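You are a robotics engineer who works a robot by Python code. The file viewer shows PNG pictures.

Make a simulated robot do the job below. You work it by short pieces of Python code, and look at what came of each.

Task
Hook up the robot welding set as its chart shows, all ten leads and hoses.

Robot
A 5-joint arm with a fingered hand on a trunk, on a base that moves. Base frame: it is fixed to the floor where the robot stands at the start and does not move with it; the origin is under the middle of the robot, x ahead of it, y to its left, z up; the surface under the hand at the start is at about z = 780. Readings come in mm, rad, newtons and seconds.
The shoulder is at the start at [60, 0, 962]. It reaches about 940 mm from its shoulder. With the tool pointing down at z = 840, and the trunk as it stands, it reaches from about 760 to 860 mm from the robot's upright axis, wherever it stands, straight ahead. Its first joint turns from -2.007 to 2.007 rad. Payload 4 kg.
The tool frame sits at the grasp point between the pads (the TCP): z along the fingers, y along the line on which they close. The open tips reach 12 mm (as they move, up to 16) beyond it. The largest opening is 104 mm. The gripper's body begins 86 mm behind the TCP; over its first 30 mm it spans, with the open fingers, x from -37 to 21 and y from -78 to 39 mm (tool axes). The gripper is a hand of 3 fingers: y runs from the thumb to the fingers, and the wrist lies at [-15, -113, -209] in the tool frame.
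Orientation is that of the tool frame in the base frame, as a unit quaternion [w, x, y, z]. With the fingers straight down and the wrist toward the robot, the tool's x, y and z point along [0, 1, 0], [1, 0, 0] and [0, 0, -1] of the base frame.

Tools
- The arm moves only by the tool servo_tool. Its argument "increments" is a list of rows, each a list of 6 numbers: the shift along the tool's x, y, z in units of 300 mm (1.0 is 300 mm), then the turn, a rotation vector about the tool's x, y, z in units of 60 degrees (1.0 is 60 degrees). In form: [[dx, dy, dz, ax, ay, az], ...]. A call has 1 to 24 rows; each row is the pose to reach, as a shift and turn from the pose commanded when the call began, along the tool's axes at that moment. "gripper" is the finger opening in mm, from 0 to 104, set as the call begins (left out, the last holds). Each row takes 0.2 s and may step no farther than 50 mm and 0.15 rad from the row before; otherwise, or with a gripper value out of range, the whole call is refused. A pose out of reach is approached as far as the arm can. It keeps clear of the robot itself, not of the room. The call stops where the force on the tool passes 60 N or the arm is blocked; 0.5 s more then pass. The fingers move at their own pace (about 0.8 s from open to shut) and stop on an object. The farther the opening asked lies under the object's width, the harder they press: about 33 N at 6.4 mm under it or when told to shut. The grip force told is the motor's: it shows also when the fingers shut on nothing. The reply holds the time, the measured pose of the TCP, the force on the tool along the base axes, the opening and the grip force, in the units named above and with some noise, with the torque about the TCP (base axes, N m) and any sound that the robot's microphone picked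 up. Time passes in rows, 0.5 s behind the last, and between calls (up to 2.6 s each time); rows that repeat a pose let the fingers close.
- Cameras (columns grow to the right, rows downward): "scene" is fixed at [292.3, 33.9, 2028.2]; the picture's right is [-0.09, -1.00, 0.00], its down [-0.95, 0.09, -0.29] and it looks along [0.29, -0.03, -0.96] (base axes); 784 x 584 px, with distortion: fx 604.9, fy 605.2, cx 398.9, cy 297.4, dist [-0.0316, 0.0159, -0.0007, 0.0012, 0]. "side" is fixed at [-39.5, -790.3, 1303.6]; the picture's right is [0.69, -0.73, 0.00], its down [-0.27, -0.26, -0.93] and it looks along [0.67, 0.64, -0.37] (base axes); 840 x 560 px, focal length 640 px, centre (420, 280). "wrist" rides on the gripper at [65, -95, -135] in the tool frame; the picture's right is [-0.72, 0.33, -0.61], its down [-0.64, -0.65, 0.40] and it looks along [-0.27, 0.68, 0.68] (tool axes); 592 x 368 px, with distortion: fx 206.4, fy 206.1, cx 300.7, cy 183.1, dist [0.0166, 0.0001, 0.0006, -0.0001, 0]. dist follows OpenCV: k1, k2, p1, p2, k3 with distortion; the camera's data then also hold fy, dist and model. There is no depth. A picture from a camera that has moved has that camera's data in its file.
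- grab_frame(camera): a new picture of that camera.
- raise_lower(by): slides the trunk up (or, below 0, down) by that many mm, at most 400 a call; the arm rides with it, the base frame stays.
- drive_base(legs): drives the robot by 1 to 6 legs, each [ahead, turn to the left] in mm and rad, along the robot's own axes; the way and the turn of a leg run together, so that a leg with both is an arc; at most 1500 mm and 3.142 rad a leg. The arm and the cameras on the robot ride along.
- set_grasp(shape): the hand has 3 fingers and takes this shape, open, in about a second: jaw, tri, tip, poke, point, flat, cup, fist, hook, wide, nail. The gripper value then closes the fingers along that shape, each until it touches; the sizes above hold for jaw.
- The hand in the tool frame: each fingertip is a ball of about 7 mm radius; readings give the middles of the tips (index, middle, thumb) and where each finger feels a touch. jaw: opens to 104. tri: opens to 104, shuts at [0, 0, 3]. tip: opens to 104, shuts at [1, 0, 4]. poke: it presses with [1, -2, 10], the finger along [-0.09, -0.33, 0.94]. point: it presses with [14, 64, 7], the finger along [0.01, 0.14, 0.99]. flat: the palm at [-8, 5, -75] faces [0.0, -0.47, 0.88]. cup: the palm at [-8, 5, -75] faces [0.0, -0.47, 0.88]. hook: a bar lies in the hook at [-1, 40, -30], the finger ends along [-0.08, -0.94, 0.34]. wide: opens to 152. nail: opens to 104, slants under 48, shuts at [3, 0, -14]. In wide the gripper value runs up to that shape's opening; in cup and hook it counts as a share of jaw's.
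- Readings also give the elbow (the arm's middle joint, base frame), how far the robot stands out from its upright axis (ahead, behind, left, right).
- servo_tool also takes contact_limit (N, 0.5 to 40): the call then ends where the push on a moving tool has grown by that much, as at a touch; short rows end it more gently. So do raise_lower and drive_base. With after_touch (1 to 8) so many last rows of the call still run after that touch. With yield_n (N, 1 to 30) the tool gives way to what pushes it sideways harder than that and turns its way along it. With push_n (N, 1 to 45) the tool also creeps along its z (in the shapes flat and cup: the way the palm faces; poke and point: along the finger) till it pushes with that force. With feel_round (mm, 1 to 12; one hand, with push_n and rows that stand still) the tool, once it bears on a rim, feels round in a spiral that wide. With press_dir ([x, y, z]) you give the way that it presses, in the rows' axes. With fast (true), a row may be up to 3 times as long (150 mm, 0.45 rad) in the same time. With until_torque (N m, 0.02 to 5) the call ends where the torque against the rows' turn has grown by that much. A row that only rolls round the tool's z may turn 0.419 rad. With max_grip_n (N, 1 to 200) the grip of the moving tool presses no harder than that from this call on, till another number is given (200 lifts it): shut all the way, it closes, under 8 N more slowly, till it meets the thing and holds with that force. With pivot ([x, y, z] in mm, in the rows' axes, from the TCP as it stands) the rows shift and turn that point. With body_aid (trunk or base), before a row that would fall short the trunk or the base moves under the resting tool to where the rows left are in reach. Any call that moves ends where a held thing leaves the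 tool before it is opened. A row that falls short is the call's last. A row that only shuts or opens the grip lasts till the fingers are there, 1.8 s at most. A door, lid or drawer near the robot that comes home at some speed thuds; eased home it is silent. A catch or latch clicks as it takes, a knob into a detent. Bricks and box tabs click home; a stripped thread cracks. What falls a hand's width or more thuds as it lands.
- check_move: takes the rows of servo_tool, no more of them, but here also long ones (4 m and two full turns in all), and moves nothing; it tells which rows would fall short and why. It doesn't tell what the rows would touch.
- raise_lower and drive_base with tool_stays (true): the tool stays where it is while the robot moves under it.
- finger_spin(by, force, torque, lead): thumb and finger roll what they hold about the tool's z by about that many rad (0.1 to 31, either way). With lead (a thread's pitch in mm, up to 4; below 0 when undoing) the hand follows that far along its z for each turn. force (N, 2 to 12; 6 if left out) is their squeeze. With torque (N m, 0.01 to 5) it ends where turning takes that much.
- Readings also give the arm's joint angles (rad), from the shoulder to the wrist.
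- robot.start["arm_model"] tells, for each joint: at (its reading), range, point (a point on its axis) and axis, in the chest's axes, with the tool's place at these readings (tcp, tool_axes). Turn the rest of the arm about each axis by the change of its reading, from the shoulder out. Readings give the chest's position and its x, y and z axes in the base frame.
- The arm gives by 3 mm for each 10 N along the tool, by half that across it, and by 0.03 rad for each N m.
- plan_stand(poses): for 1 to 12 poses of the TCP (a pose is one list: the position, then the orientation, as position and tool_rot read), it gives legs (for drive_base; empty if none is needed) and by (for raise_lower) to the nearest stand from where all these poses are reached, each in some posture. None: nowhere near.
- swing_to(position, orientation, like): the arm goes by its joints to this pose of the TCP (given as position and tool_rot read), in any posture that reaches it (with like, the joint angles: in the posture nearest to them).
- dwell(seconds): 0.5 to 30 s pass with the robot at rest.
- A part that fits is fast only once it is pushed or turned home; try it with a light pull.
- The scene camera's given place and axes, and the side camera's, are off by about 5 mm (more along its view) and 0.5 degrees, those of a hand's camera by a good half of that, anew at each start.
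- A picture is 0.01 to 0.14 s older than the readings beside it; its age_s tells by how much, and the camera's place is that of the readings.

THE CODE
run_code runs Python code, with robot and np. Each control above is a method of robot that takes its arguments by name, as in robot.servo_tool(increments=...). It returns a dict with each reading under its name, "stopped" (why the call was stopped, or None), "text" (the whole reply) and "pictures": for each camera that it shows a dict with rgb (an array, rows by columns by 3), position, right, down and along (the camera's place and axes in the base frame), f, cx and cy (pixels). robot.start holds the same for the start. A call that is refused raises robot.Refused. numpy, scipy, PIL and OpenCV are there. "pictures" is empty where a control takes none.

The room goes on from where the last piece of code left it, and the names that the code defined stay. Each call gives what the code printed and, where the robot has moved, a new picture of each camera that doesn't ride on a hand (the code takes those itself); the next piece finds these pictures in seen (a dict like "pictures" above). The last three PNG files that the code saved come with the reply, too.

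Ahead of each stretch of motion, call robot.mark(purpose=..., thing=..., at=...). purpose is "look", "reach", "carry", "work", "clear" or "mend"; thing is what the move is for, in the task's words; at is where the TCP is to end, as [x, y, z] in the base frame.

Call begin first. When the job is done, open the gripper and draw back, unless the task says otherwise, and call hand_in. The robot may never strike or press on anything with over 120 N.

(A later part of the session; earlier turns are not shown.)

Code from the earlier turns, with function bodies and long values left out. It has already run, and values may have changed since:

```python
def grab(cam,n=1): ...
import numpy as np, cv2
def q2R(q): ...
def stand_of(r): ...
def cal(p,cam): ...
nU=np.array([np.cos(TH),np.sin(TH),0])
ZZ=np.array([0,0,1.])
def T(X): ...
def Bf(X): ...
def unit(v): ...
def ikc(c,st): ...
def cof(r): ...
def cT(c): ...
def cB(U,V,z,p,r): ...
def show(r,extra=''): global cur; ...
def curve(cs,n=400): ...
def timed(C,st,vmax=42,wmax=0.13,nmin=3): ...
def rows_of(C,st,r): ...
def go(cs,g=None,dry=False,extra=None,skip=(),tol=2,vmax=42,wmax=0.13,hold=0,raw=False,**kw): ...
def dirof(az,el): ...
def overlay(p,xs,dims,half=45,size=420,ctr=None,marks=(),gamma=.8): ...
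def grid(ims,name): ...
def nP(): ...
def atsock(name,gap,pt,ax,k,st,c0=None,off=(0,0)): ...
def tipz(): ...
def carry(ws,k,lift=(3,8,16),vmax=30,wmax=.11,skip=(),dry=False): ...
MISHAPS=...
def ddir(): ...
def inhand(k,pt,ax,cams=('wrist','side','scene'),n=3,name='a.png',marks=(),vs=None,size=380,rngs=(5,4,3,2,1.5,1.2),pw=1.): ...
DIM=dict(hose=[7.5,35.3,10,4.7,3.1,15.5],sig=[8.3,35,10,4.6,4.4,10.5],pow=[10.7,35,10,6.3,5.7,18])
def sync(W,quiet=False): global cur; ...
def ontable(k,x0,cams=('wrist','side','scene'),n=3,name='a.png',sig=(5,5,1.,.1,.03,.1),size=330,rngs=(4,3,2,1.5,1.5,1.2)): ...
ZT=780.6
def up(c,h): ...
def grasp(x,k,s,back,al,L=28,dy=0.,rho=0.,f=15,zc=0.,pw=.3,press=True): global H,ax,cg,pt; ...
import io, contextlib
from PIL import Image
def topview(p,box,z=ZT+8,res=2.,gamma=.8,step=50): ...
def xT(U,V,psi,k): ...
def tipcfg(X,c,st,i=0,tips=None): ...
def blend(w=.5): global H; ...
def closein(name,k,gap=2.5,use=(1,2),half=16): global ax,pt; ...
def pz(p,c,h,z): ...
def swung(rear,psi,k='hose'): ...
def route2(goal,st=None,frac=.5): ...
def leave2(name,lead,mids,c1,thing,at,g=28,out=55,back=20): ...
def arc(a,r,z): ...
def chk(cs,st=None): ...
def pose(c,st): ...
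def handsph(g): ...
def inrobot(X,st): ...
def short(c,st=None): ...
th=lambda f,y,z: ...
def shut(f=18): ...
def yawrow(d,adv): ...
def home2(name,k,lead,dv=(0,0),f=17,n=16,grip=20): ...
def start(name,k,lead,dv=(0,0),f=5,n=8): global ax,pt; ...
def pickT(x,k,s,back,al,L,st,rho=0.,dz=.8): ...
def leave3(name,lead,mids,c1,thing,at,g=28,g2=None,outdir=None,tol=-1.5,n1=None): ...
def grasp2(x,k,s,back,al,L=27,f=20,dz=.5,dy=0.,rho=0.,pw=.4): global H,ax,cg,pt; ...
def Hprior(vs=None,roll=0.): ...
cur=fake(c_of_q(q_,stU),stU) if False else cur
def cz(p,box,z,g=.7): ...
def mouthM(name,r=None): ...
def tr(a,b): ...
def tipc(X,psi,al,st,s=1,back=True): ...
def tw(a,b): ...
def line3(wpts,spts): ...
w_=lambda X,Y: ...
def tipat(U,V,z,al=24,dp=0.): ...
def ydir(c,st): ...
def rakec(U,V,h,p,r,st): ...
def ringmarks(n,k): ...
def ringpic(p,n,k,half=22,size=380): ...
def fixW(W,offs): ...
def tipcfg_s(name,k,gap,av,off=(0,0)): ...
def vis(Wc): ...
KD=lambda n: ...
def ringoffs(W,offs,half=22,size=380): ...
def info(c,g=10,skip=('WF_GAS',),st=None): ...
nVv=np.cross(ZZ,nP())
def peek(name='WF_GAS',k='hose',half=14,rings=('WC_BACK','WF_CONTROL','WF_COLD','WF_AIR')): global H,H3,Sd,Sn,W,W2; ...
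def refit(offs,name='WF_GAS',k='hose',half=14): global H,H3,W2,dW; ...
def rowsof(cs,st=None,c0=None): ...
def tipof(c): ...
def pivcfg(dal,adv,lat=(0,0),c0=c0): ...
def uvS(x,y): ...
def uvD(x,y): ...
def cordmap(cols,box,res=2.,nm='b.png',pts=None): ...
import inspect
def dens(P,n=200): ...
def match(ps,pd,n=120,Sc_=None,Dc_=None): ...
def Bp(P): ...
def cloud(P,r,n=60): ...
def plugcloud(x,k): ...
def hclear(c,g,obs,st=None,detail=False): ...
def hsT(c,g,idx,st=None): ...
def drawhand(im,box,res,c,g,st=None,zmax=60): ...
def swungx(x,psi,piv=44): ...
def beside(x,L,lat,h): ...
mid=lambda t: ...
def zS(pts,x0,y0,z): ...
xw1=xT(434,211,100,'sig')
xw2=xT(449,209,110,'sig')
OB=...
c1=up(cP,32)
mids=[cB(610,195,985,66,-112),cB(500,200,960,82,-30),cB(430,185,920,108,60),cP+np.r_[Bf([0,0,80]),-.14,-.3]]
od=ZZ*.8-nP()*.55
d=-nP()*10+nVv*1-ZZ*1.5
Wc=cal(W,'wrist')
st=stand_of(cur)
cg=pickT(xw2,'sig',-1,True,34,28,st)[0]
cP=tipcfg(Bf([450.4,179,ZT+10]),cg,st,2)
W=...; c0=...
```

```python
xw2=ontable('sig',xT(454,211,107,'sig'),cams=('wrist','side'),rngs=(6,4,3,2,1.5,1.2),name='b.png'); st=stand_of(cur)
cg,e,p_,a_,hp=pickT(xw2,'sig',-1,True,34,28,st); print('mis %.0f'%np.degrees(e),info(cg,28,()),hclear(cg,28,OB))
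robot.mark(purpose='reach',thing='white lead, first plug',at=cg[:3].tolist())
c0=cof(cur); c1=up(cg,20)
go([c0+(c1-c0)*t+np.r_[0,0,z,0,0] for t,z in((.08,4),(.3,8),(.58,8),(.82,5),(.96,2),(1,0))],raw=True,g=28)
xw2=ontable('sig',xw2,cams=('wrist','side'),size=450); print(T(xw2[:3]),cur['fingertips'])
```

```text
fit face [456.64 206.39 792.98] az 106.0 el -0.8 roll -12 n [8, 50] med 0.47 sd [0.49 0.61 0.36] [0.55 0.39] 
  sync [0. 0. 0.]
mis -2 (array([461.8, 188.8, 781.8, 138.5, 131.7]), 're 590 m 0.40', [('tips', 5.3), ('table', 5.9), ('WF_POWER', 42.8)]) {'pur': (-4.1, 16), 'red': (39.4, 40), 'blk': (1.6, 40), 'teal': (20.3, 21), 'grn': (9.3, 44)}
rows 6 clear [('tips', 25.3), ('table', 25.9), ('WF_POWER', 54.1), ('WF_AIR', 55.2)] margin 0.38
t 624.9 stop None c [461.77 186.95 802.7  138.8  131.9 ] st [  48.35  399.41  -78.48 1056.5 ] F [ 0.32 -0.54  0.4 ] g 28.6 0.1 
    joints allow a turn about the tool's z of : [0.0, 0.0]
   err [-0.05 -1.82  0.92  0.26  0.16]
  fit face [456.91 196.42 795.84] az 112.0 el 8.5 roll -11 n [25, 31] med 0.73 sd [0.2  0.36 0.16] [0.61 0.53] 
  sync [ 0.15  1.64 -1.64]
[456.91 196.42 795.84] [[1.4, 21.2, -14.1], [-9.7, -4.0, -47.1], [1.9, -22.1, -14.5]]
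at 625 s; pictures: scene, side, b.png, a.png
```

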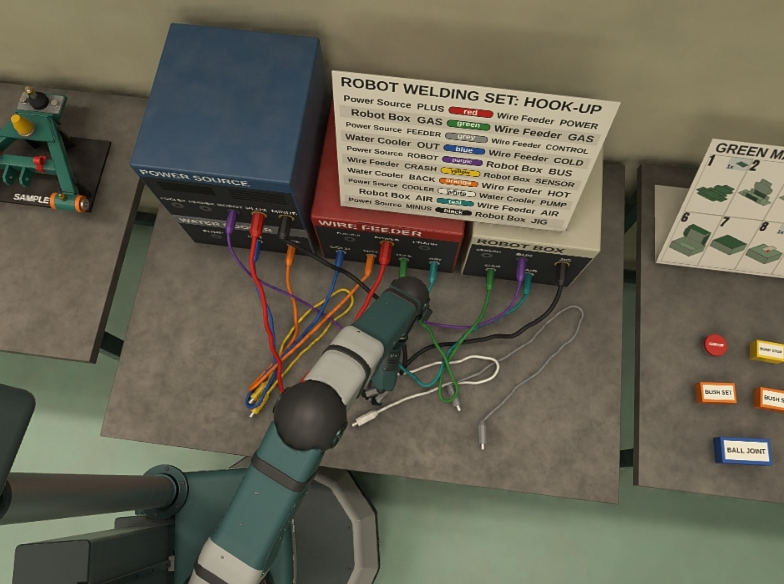

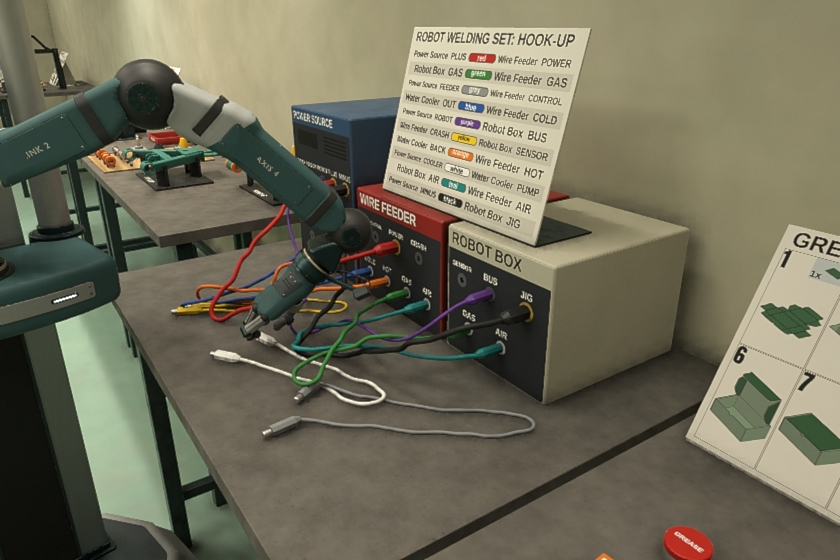

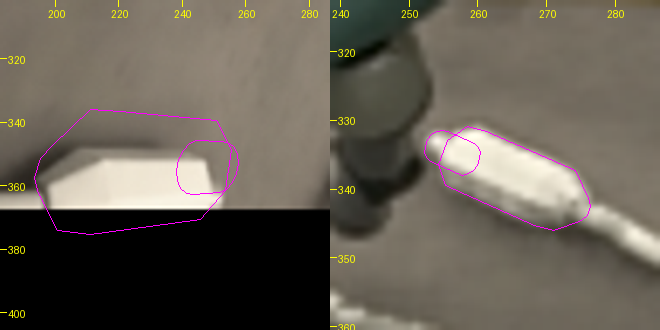

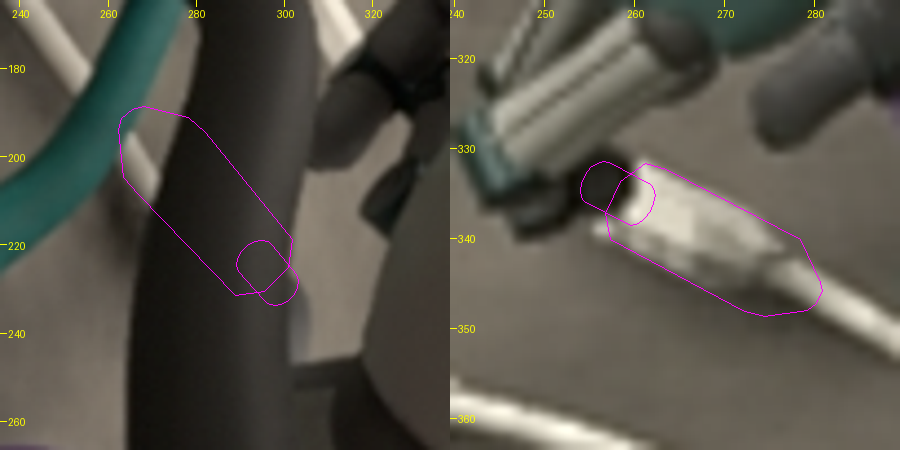

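```python
x0=xT(459.7,215,106,'sig'); x0[2]=ZT+7.8
xw2=ontable('sig',x0,cams=('side',),n=8,sig=(5,5,.1,.1,.003,.2),size=600,rngs=(2.5,2,1.5,1.2,1.2),name='a.png'); print(T(xw2[:3]))
xw1=ontable('sig',xT(385,200,122,'sig'),cams=('side','scene'),n=8,sig=(10,10,1,.2,.03,.2),size=450,rngs=(6,5,4,3,2,1.5,1.2,1.2),name='b.png'); print(T(xw1[:3]))
W=grab('wrist',4); Wc=cal(W,'wrist'); overlay(Wc,[xw2],[DIM['sig']],size=600,half=70).save('c.png')
```

```text
fit face [458.77 218.7  788.4 ] az 106.3 el -0.0 roll -11 n [31] med 0.23 sd [0.46 0.83 0.1 ] [1.1  0.17] 
[458.77 218.7  788.4 ]
  fit face [385.65 200.81 780.36] az 122.0 el -0.1 roll 41 n [54, 19] med 0.62 sd [0.28 0.61 0.34] [1.   0.83] 
[385.65 200.81 780.36]
at 625 s; pictures: a.png, b.png, c.png
```

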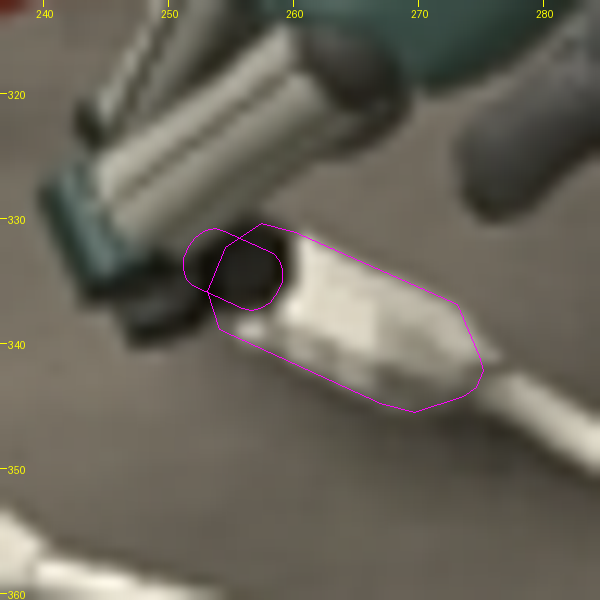

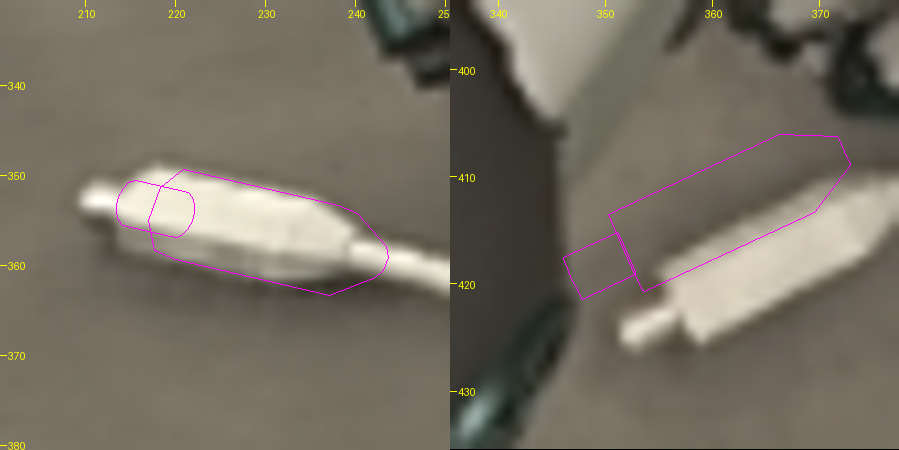

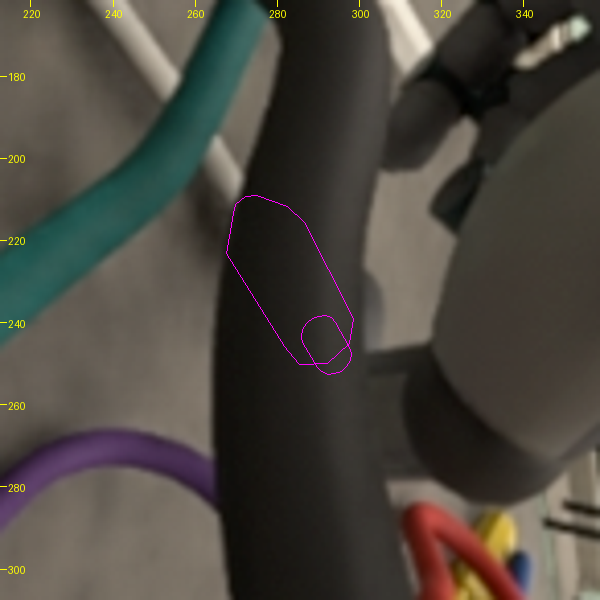

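```python
xw2=xT(458.2,213.3,106.5,'sig')
ok=grasp(xw2,'sig',-1,True,34,L=27.5,f=20,pw=.6); print(ok)
```

```text
mis -1.8
rows 4 clear [('tips', 4.3), ('table', 5.0), ('WF_POWER', 35.2), ('WF_AIR', 42.4)] margin 0.39
t 626.3 stop None c [462.52 196.83 781.9  138.71 131.57] st [  48.33  399.51  -78.48 1056.5 ] F [-0.25 -0.26  0.3 ] g 28.6 0.0 
    joints allow a turn about the tool's z of : [0.0, 0.0]
   err [-0.81  0.64  1.1   0.17 -0.17]
t 626.8 stop None c [462.42 196.8  782.1  138.71 131.57] st [  48.33  399.51  -78.48 1056.5 ] F [-0.1  -0.02  0.2 ] g 28.1 0.0 
    out of reach, approached as far as the arm can : row 1 (row 1: the arm can't take that pose from this posture; short by 0.0 mm and 0.0 rad)
    joints allow a turn about the tool's z of : [0.0, 0.0]
tips at [12.38 12.41]
t 628.3 stop None c [462.64 196.75 782.4  138.71 131.57] st [  48.33  399.51  -78.48 1056.5 ] F [0.36 0.69 1.3 ] g 9.7 20.2 
    mean force : [0.0, -0.04, 0.49]
    touch : [[-0.7, 5.2, -7.8], None, [-0.4, -9.7, -9.7]]
    joints allow a turn about the tool's z of : [0.0, 0.0]
[[2.7, 10.3, -13.0], [-9.4, -4.8, -52.3], [2.9, -14.6, -15.9]] [11.04 13.31]
  fit face [460.88 213.35 801.63] az 101.9 el 18.9 roll -105 n [19, 8, 0] med 0.27 sd [1.64 0.46 1.57] [2.45 2.37] 
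  in hand [-26.02  -1.7   -7.35] [-0.964, -0.047, 0.262] offset y,out [ 1.74 -0.9 ] L 29.6
True
at 628 s; pictures: scene, side, a.png
```

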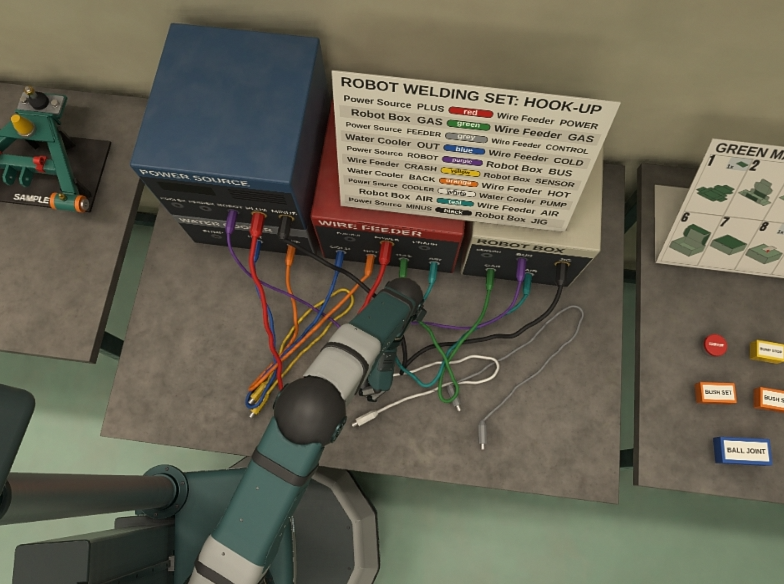

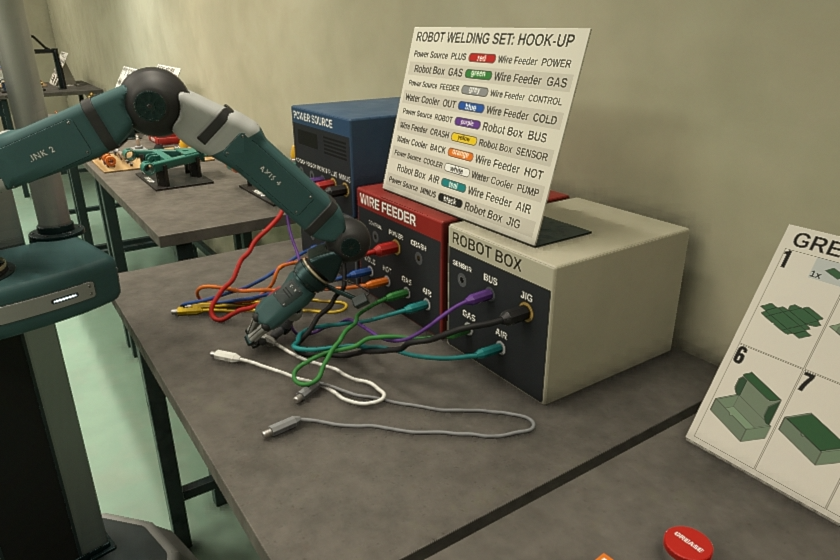

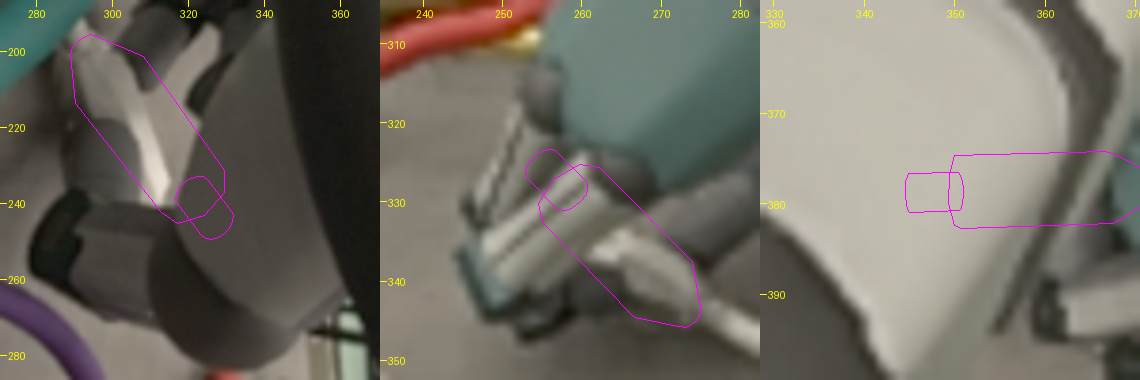

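```python
print(cur['joint angles'])
robot.mark(purpose='mend',thing='white lead, first plug: pinch lower',at=up(cof(cur),-3)[:3].tolist())
c0=cof(cur)
go([up(c0,-.5),up(c0,-2.5),up(c0,-3.3)],raw=True,g=25,tol=-3); print(tipz(),cur['ft_force'])
```

```text
[-0.988, 1.038, 0.0, 1.347, 0.0, 1.604, 2.295]
rows 3 clear [('tips', 1.1), ('table', 1.8), ('WF_POWER', 33.6), ('WF_AIR', 40.6)] margin 0.41
t 629.6 stop None c [464.11 197.98 778.3  138.58 131.77] st [  48.35  399.41  -78.48 1056.5 ] F [ 0.1  -0.49  0.9 ] g 27.6 0.0 
    joints allow a turn about the tool's z of : [0.0, 0.0]
   err [0.43 1.92 0.66 0.07 0.17]
[8.4  9.36] [0.0, -0.5, 0.9]
at 630 s; pictures: scene, side
```

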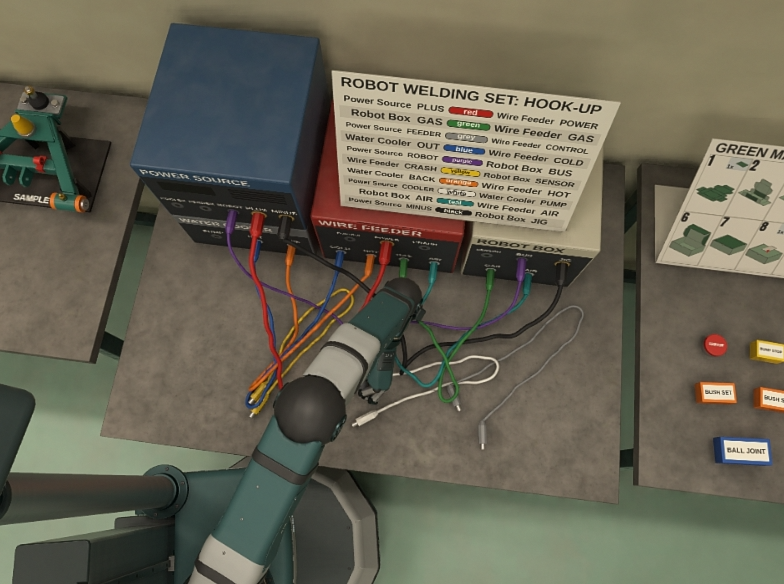

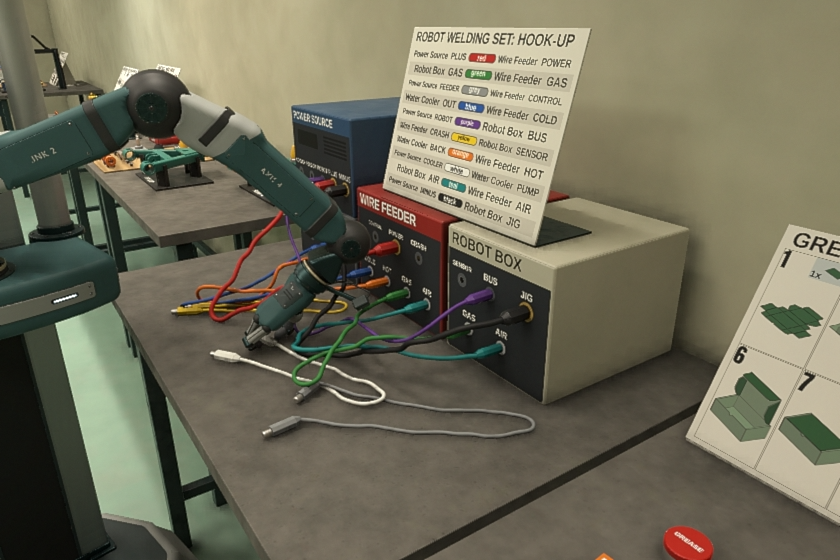

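```python
ok=shut(20); W=grab('wrist',5); sync(W)
R=q2R(cur['tool_rot']); P=np.array(cur['position']); ax=R.T@dirof(xw2[3],0); pt=R.T@(xw2[:3]-P); t_=np.array(cur['fingertips']); pt[1]+=(t_[0,1]+t_[2,1])/2-(pt-ax*27.5)[1]; print(ok,pt,ax)
H=Hprior(); grid([[overlay(cal(p,c),[H[2]],[DIM['sig']],size=500,gamma=.6) for p,c in H[3][:2]]],'a.png')
Image.fromarray(np.asarray(W['rgb'])).resize((1184,736),Image.BICUBIC).save('b.png')
```

```text
t 630.8 stop None c [464.11 197.98 778.4  138.69 131.74] st [  48.35  399.41  -78.48 1056.5 ] F [ 0.16 -0.27  0.3 ] g 10.9 9.0 
    mean force : [-0.16, -0.03, 0.37]
    touch : [[0.0, 6.5, -9.8], None, [0.0, -9.6, -9.9]]
    joints allow a turn about the tool's z of : [0.0, 0.0]
[[2.7, 12.0, -13.6], [-7.8, -4.5, -51.0], [3.4, -15.1, -14.7]] [7.56 8.04]
  sync [ 0.66 -0.57 -0.86]
True [-20.31  -0.73   0.37] [-0.83  0.03  0.56]
  no rings
at 631 s; pictures: scene, side, a.png, b.png
```

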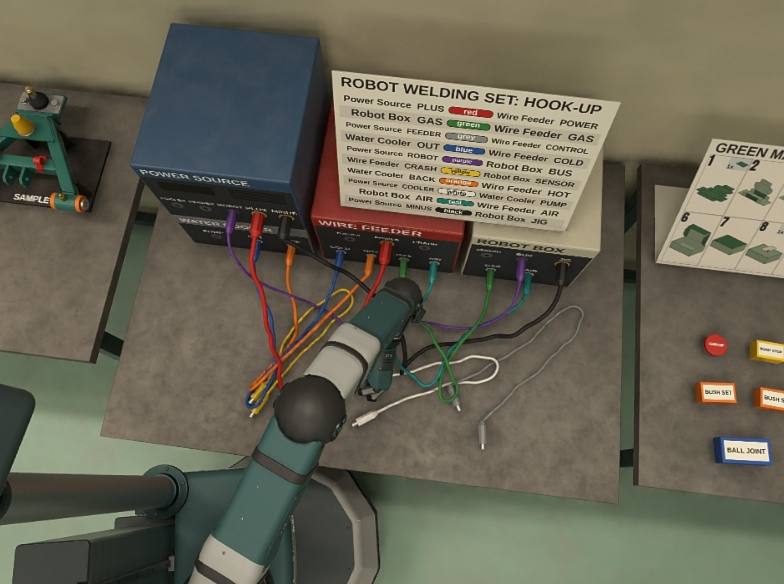

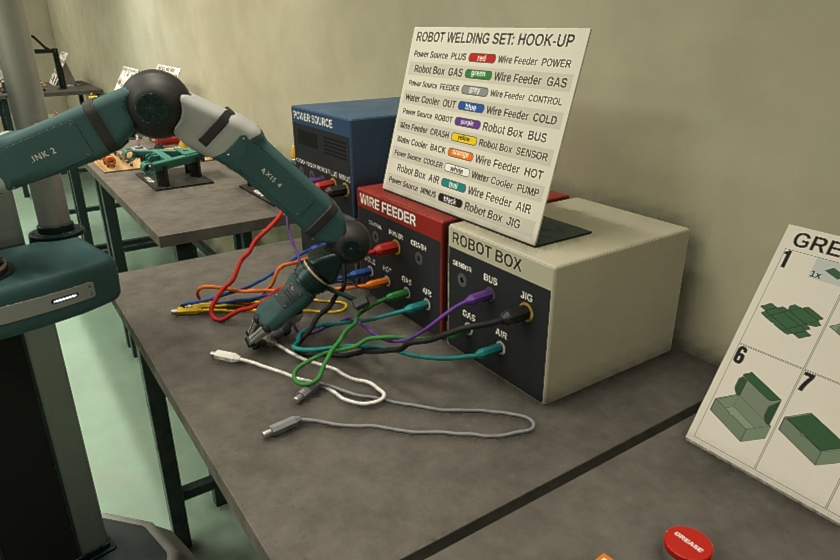

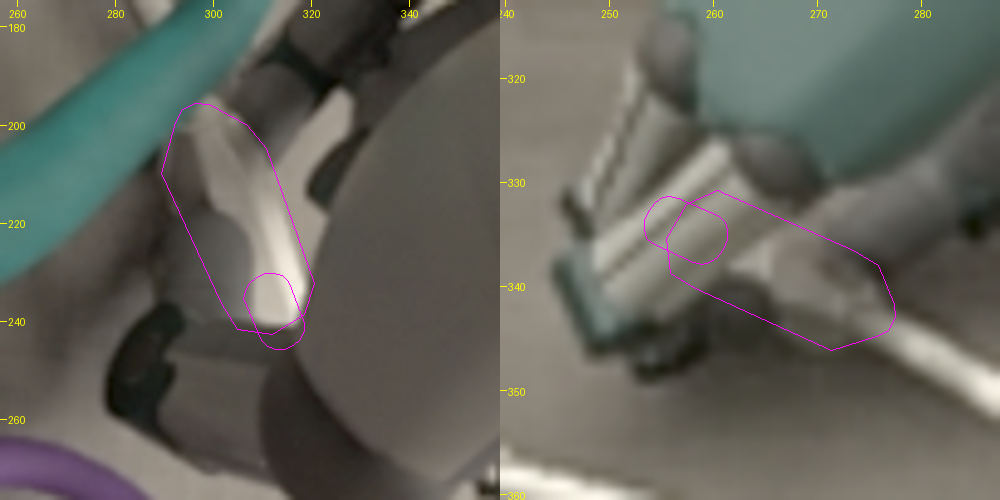

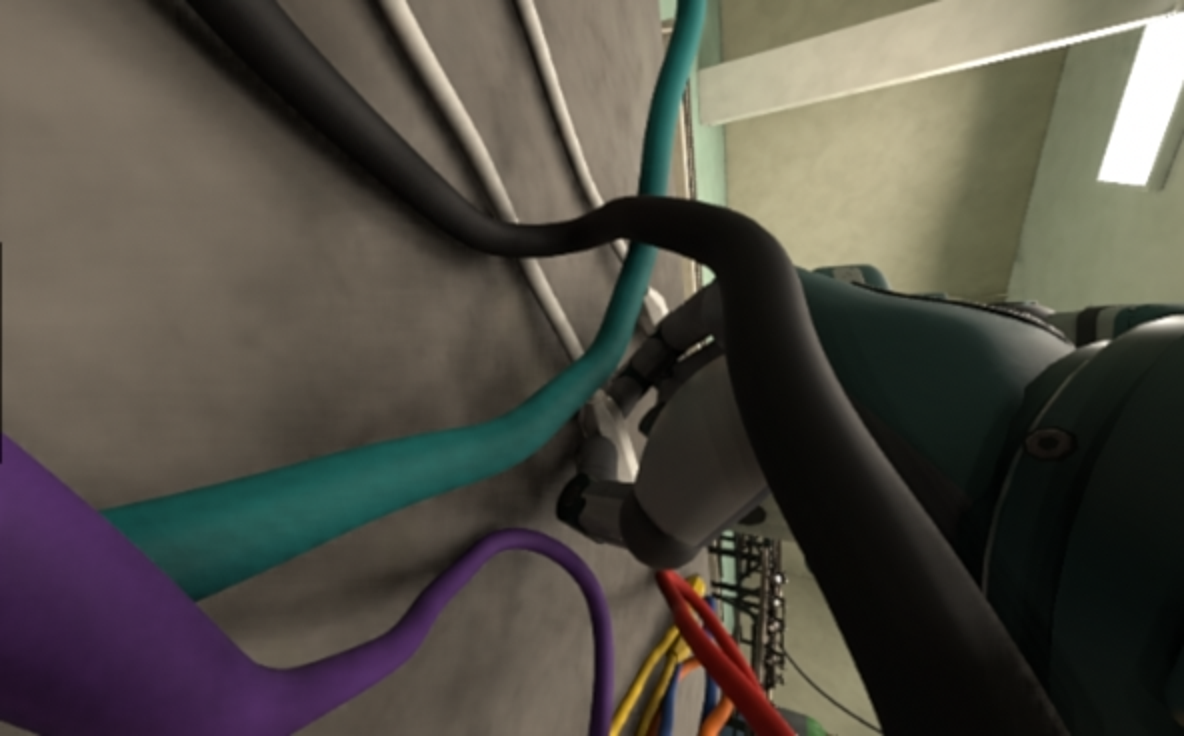

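```python
Sd=grab('side',6); Sn=grab('scene',6); Sc=cal(Sn,'scene'); Dc=cal(Sd,'side')
rp=match([(257,237),(254,262),(261,290),(264,315),(271,345),(279,372),(282,390),(290,396)],[(315,188),(293,197),(280,216),(255,240),(240,262),(232,281),(217,296),(211,311),(218,320)]); print(rp[::14].round())
OB['redP']=cloud(rp,5,80)
st=stand_of(cur); c0=cof(cur)
ws=[up(c0,48)+np.r_[Bf([-6,0,0]),0,0],cB(415,235,850,133,130),cB(378,330,858,128,132),cB(372,440,860,126,130)]
C=timed(curve([up(c0,16)]+ws),st,30,.11)
print([min((v[0],k) for k,v in hclear(c,16,OB).items()) for c in C])
carry(ws,'sig',dry=True); chk(list(C))
```

```text
[[677. 410. 985.   2.]
 [641. 409. 977.   0.]
 [610. 402. 958.   1.]
 [580. 393. 936.   0.]
 [547. 386. 918.   1.]
 [515. 376. 896.   1.]
 [487. 368. 868.   1.]
 [463. 360. 838.   1.]
 [432. 351. 817.   1.]
 [415. 339. 785.   9.]]
[(8.9, 'pur'), (26.8, 'blk'), (33.7, 'blk'), (44.5, 'red'), (49.8, 'red'), (57.0, 'red'), (47.8, 'redP'), (43.1, 'redP'), (52.4, 'redP'), (43.7, 'redP'), (42.4, 'redP'), (51.6, 'redP'), (56.9, 'redP')]
rows 16 clear [('table', 3.0), ('tips', 4.0), ('WF_POWER', 32.9), ('WF_AIR', 41.1)] margin 0.33
would fall short: row 5, 6, 7 (row 5: the arm can't take that pose from this posture; short by 25.0 mm and 0.07 rad; no clear posture reaches the last pose from here; with body_aid the robot looks for a place from which the rows are in reach)
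fingertips at the last pose, as now bent (base frame): [[447.0, 335.0, 869.0], [459.0, 336.0, 910.0], [467.0, 352.0, 875.0]]
at 631 s; pictures: scene, side
```

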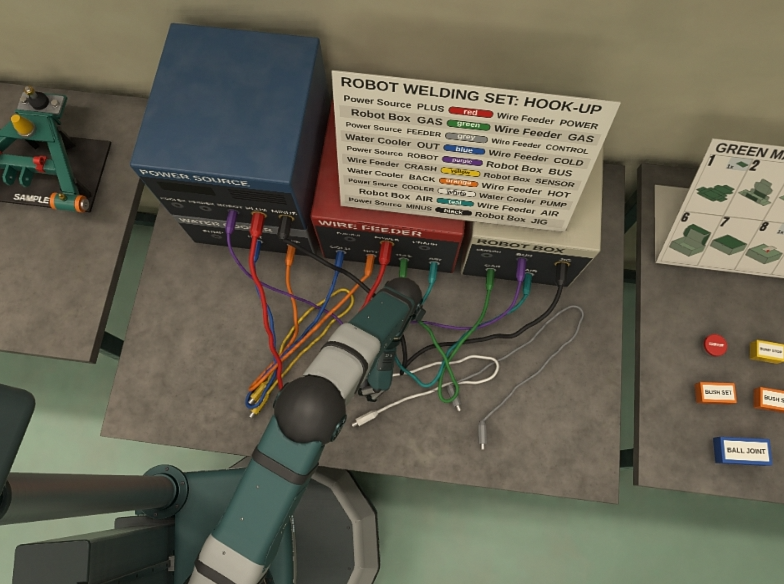

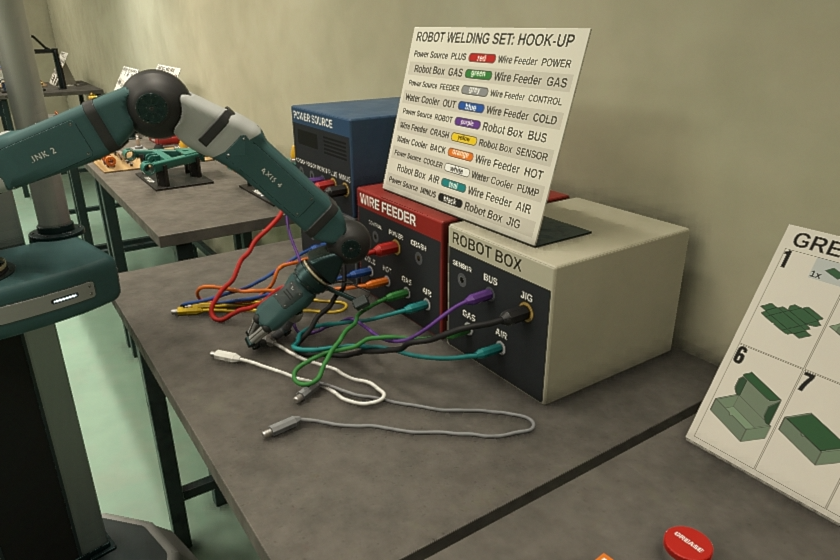

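```python
for c in C: print(cT(c).round(),ikc(c,st)[0].round(2),round(ikc(c,st)[2]))
def quiet_chk(cs):
    with contextlib.redirect_stdout(io.StringIO()): r=chk(cs)
    return r['text'].split('\n')[0][:170]
for ws_ in ([cB(440,235,850,133,130),cB(420,330,865,128,132),cB(420,440,870,126,130)],[cB(415,235,850,125,120),cB(378,330,858,112,110),cB(372,440,860,100,100)],[cB(415,235,850,133,130)],[cB(400,270,855,131,131)],[cB(400,270,855,120,131)],[cB(400,270,855,131,110)]):
    print(quiet_chk(list(timed(curve([c0,ws[0]]+ws_),st,30,.11))))
print(robot.start['arm_model'])
```

```text
[462. 198. 804. 138. 132.] [-0.99  0.99  1.38  1.62  2.3 ] 584
[453. 203. 823. 138. 131.] [-0.99  0.91  1.45  1.61  2.29] 569
[436. 217. 838. 136. 131.] [-1.01  0.81  1.59  1.54  2.28] 539
[419. 237. 847. 133. 130.] [-1.04  0.72  1.72  1.46  2.28] 510
[406. 261. 852. 132. 131.] [-1.1   0.65  1.82  1.4   2.28] 485
[395. 286. 854. 130. 131.] [-1.16  0.6   1.9   1.35  2.29] 465
[388. 312. 856. 129. 131.] [-1.23  0.56  1.96  1.31  2.29] 450
[382. 339. 857. 128. 131.] [-1.31  0.53  1.99  1.29  2.29] 440
[378. 366. 858. 128. 131.] [-1.4   0.51  2.01  1.27  2.29] 435
[375. 394. 859. 127. 131.] [-1.48  0.51  2.02  1.26  2.28] 433
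[373. 418. 860. 126. 130.] [-1.56  0.5   2.01  1.26  2.28] 434
[372. 434. 860. 126. 130.] [-1.61  0.51  2.01  1.26  2.27] 436
[372. 440. 860. 126. 130.] [-1.63  0.51  2.    1.26  2.27] 438
would fall short: row 5, 6 (row 5: the arm can't take that pose from this posture; short by 15.0 mm and 0.052 rad; no clear posture reaches the last pose from here; with 
every row is in reach
would fall short: row 5, 6 (row 5: the arm can't take that pose from this posture; short by 14.0 mm and 0.035 rad; no clear posture reaches the last pose from here; with 
would fall short: row 5, 6, 7 (row 5: the arm can't take that pose from this posture; short by 22.0 mm and 0.052 rad; no clear posture reaches the last pose from here; wi
every row is in reach
would fall short: row 5, 6, 7 (row 5: the arm can't take that pose from this posture; short by 19.0 mm and 0.105 rad; no clear posture reaches the last pose from here; wi
{'at': [0.58521, 0.04346, 0.0, 1.31127, 0.0, 1.14127, 0.01204], 'range': [[-1.95477, 1.95477], [-0.31416, 2.70526], [0.0, 0.0], [0.03491, 2.56563], [0.0, 0.0], [-2.00713, 2.00713], [-3.00197, 3.00197]], 'point': [[60.0, 0.0, -99.9], [60.0, 0.0, 0.1], [63.7, -2.5, 101.8], [103.4, -28.8, 337.5], [189.1, -85.6, 398.3], [385.5, -215.7, 450.0], [420.6, -239.0, 394.1]], 'axis': [[0.0, 0.0, -1.0], [0.5524, 0.8336, 0.0], [0.0, 0.0, 0.0], [0.5524, 0.8336, 0.0], [0.0, 0.0, 0.0], [0.5524, 0.8336, 0.0], [0.5016, -0.3323, -0.7987]], 'slides': [False, False, False, False, False, False, False], 'tcp': [488.8, -265.5, 240.9], 'tool_axes': [[0.5604, 0.8282, 0.0073], [0.8282, -0.5604, -0.0002], [0.0039, 0.0061, -1.0]]}
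at 631 s; pictures: scene, side
```

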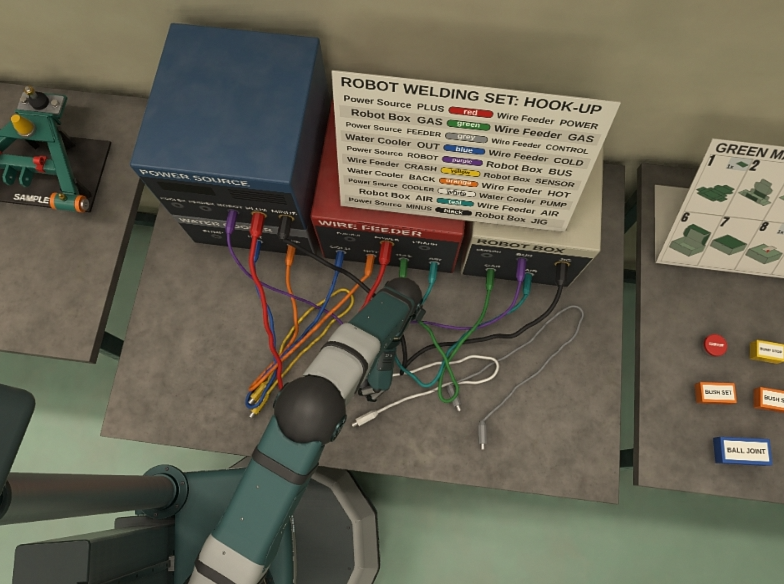

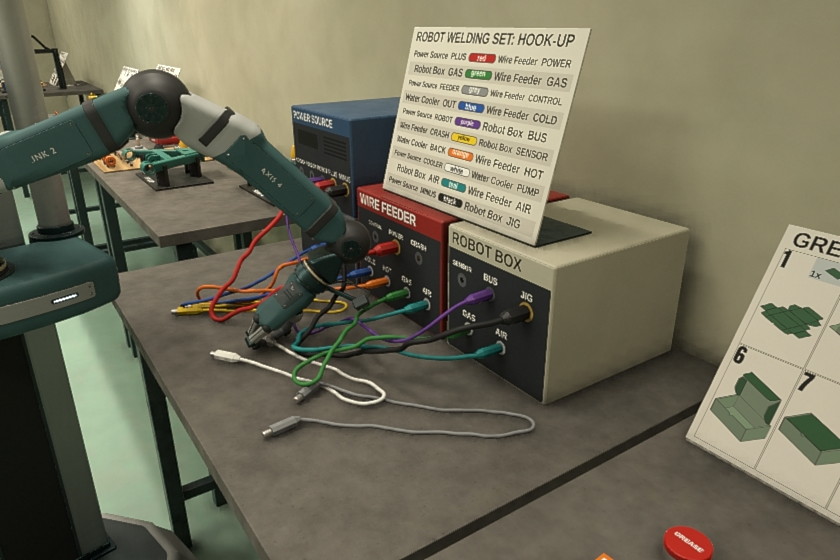

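```python
def tryp(ws_,pre=(3,8,16),v=30,w=.11):
    C_=[up(c0,l) for l in pre]+list(timed(curve([up(c0,pre[-1])]+ws_),st,v,w)); return len(C_),quiet_chk(C_[:24])
print(tryp(ws))
print(tryp([ws[0],cB(415,235,850,128,130),cB(378,330,858,122,132),cB(372,440,860,120,130)]))
print(tryp([ws[0],cB(415,235,850,124,130),cB(378,330,858,118,132),cB(372,440,860,116,130)]))
print(tryp([ws[0],cB(415,235,850,128,120),cB(378,330,858,122,115),cB(372,440,860,120,110)]))
print(tryp([ws[0],cB(415,235,850,133,140),cB(378,330,858,128,150),cB(372,440,860,126,150)]))
print(tryp([up(c0,100)]))
for p in (120,125,130,135):
    print(p,quiet_chk([cB(400,270,855,p,131)]),'|',quiet_chk([cB(372,440,860,p,131)]))
```

```text
(16, "would fall short: row 5, 6, 7, 11 (row 5: the arm can't take that pose from this posture; short by 11.0 mm and 0.017 rad; no clear posture reaches the last pose from here")
(16, "would fall short: row 5, 6 (row 5: the arm can't take that pose from this posture; short by 11.0 mm and 0.017 rad; another posture of the arm reaches the last pose; with ")
(16, "would fall short: row 5 (row 5: the arm can't take that pose from this posture; short by 11.0 mm and 0.017 rad; another posture of the arm reaches the last pose; with bod")
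(16, "would fall short: row 5, 6 (row 5: the arm can't take that pose from this posture; short by 11.0 mm and 0.017 rad; another posture of the arm reaches the last pose; with ")
(16, "would fall short: row 5, 6, 7, 11 (row 5: the arm can't take that pose from this posture; short by 11.0 mm and 0.017 rad; no clear posture reaches the last pose from here")
(8, "would fall short: row 5 (row 5: the arm can't take that pose from this posture; short by 12.0 mm and 0.017 rad; no clear posture reaches the last pose from here; with bod")
120 every row is in reach | would fall short: row 1 (row 1: the arm can't take that pose from this posture; short by 260.0 mm and 0.698 rad; another posture of the arm reaches the last pose; with bo
125 every row is in reach | would fall short: row 1 (row 1: the arm can't take that pose from this posture; short by 271.0 mm and 0.698 rad; no clear posture reaches the last pose from here; with bo
130 would fall short: row 1 (row 1: the arm can't take that pose from this posture; short by 93.0 mm and 0.157 rad; no clear posture reaches the last pose from here; with bod | would fall short: row 1 (row 1: the arm can't take that pose from this posture; short by 271.0 mm and 0.681 rad; no clear posture reaches the last pose from here; with bo
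135 would fall short: row 1 (row 1: the arm can't take that pose from this posture; short by 103.0 mm and 0.14 rad; no clear posture reaches the last pose from here; with bod | would fall short: row 1 (row 1: the arm can't take that pose from this posture; short by 271.0 mm and 0.663 rad; no clear posture reaches the last pose from here; with bo
at 631 s; pictures: scene, side
```

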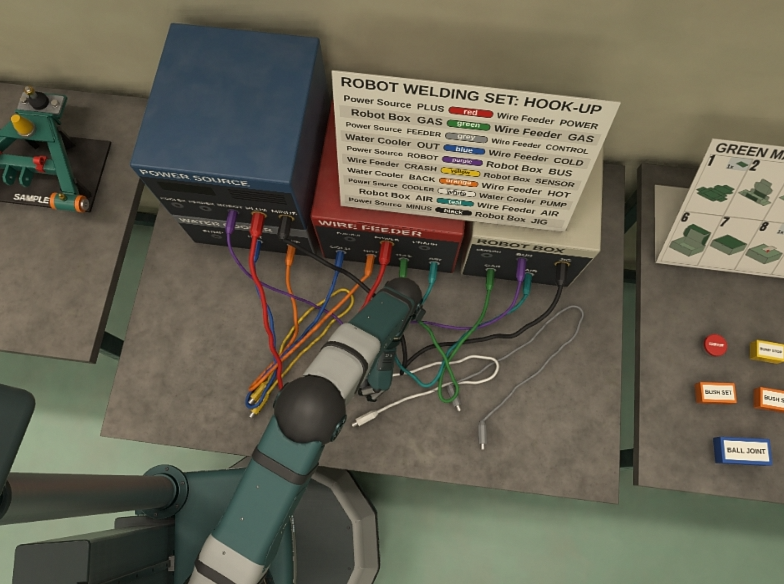

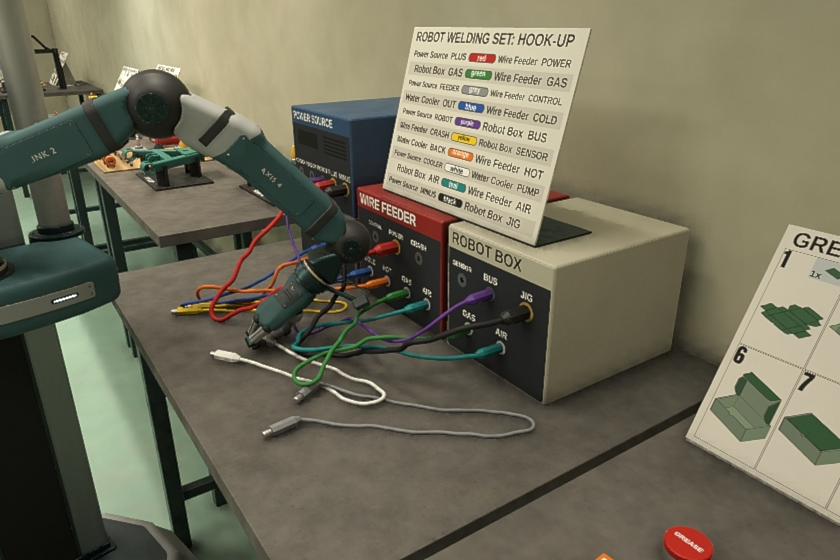

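```python
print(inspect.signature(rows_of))
def qchk(rows): return robot.check_move(increments=rows[:24])['text'].split('\n')[0][:150]
def mkC(ws_,pre=(3,8,16),v=30,w=.11): return [up(c0,l) for l in pre]+list(timed(curve([up(c0,pre[-1])]+ws_),st,v,w))
wsB=[up(c0,48)+np.r_[Bf([-6,0,0]),-.07,0],cB(415,235,850,126,130),cB(378,330,858,121,132),cB(372,440,860,119,130)]
wsC=[up(c0,48)+np.r_[Bf([-6,0,0]),-.12,-.05],cB(415,235,850,122,124),cB(378,330,858,116,122),cB(372,440,860,112,118)]
for nm,w_ in (('A',ws),('B',wsB),('C',wsC)):
    C_=mkC(w_); print(nm,qchk(rowsof(C_)))
    try: print('   ',qchk(rows_of(C_)))
    except Exception as e: print(e)
print([ (z,qchk(rowsof([up(c0,z)]))[:22]) for z in range(0,100,8)])
```

```text
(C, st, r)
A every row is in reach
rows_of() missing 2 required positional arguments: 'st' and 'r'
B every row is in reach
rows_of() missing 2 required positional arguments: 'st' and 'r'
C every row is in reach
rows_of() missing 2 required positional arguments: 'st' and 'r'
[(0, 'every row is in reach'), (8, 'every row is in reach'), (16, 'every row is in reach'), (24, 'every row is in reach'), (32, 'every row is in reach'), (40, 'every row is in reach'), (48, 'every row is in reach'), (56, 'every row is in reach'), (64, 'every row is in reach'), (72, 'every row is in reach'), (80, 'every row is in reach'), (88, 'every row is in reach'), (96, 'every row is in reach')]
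at 631 s; pictures: scene, side
```

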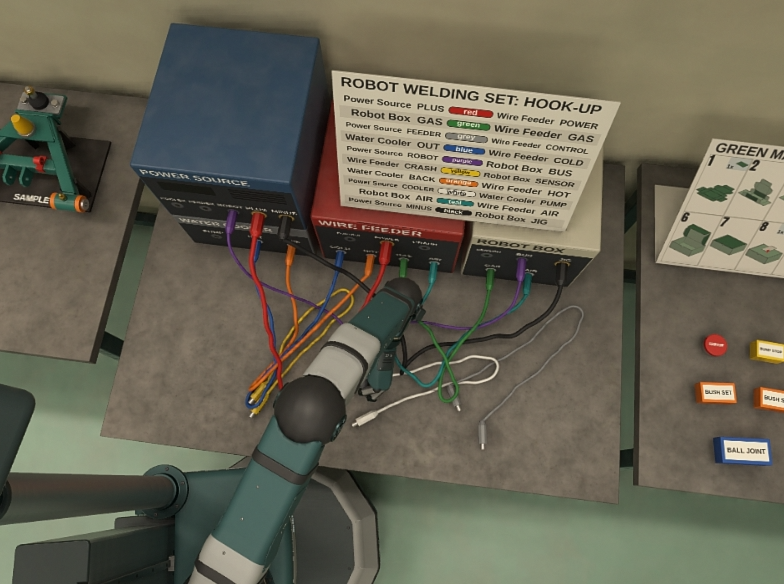

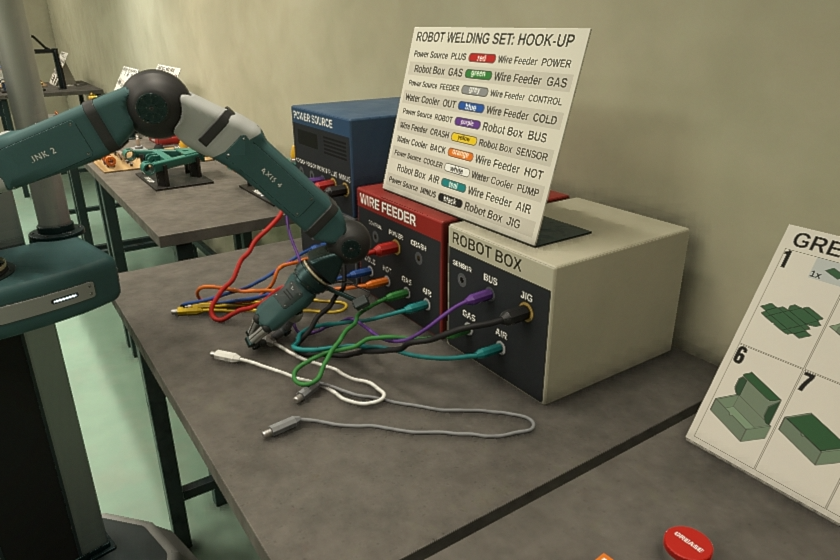

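```python
C_=mkC(ws); r1=np.array(rows_of(C_,st,cur)); r2=np.array(rowsof(C_)); print(np.abs(r1-r2).max(0)*[300,300,300,60,60,60],qchk(r1.tolist()))
def go2(C,g=None,**kw):
    """rows relative to the model's present pose; at most 24 a call"""
    C=list(C)
    while C:
        n=len(C) if len(C)<=24 else min(24,(len(C)+1)//2); part_,C=C[:n],C[n:]
        k=dict(kw)
        if g is not None: k['gripper']=g
        r=show(robot.servo_tool(increments=rowsof(part_),**k))
        if r['stopped'] or any('out of reach' in x for x in r): print('SHORT'); return r
    return r
cI=atsock('WC_PUMP',14,pt,ax,'sig',st); print(info(cI,12,()))
robot.mark(purpose='carry',thing='white lead to Water Cooler PUMP',at=cI[:3].tolist())
go2(C_)
H=inhand('sig',pt,ax,pw=.5); print(cur['fingertips'])
```

```text
[0.09 0.45 0.16 0.1  0.05 0.08] would fall short: row 5, 6, 7, 11 (row 5: the arm can't take that pose from this posture; short by 11.0 mm and 0.017 rad; no clear posture reaches the
(array([681. , 536.1, 830.7,  60.2, -87.1]), 're 548 m 0.23', [('PS', 34.4), ('table', 39.4), ('tips', 46.0)])
t 634.8 stop None c [368.25 439.05 860.4  126.11 129.45] st [  48.31  399.6   -78.48 1056.5 ] F [ 0.21 -0.98 -1.6 ] g 8.8 8.8 
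    touch : [[2.3, 7.0, -11.7], None, [0.6, -8.8, -10.8]]
    joints allow a turn about the tool's z of : [0.0, 0.0]
  fit face [357.23 448.48 868.57] az 144.3 el -5.2 roll -38 n [57, 10, 23] med 0.97 sd [0.31 0.31 0.27] [0.51 0.57] 
  in hand [-17.64  -2.65  -1.46] [-0.843, 0.035, 0.538] offset y,out [-1.38 -0.75] L 24.1
[[2.9, 10.8, -12.8], [-8.5, -3.1, -58.5], [3.4, -15.1, -14.7]]
at 635 s; pictures: scene, side, a.png
```

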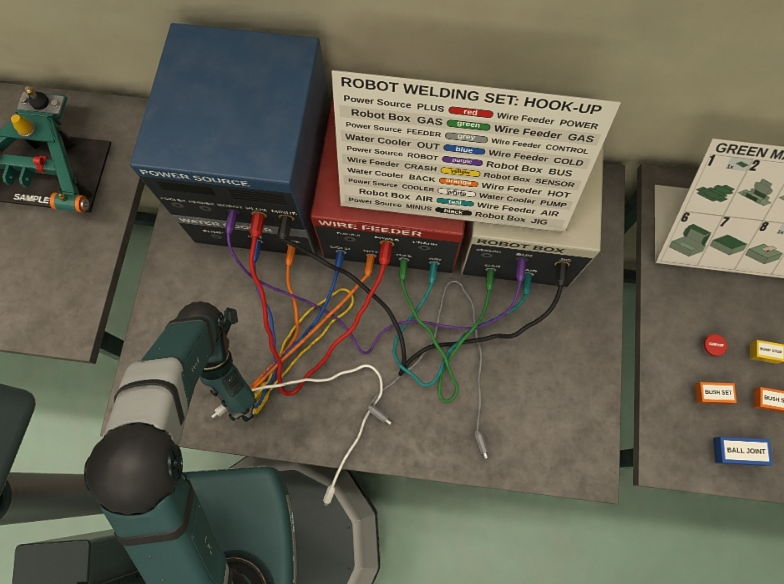

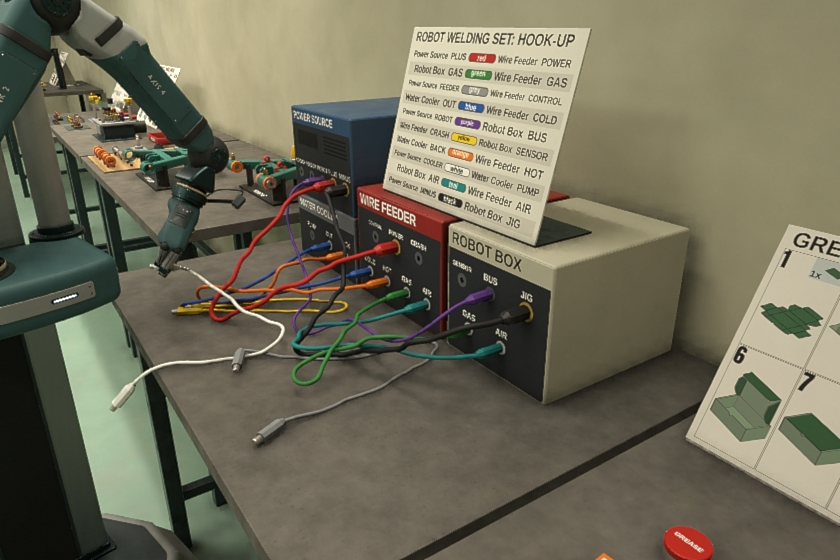

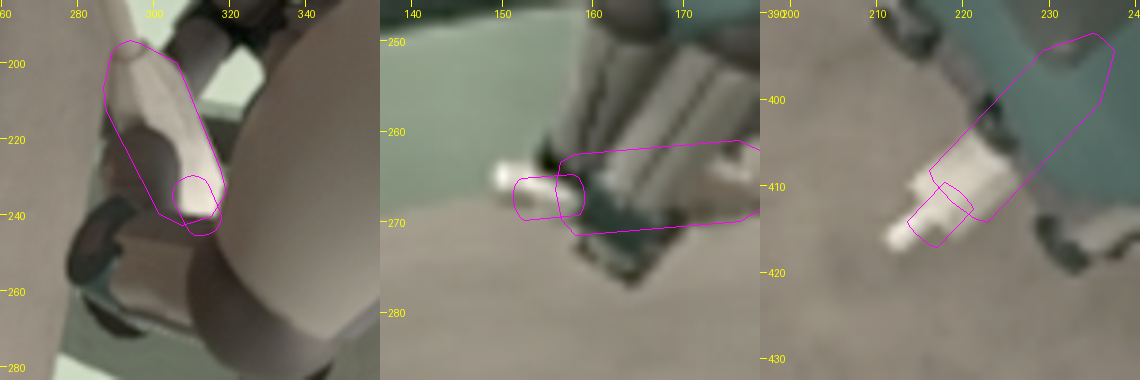

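```python
MISHAPS.append("white lead's free plug swung out over the table's front edge and hung there by its cord while the first end was carried")
Sd=grab('side',6); Sn=grab('scene',6); Sc=cal(Sn,'scene'); Dc=cal(Sd,'side')
cz(Sn,(200,270,520,520),4,.8).save('a.png'); cz(Sd,(90,240,450,460),4,.8).save('b.png')
topview(Sc,(180,720,-150,620),res=1.6).save('c.png')
```

```text
at 635 s; pictures: a.png, b.png, c.png
```

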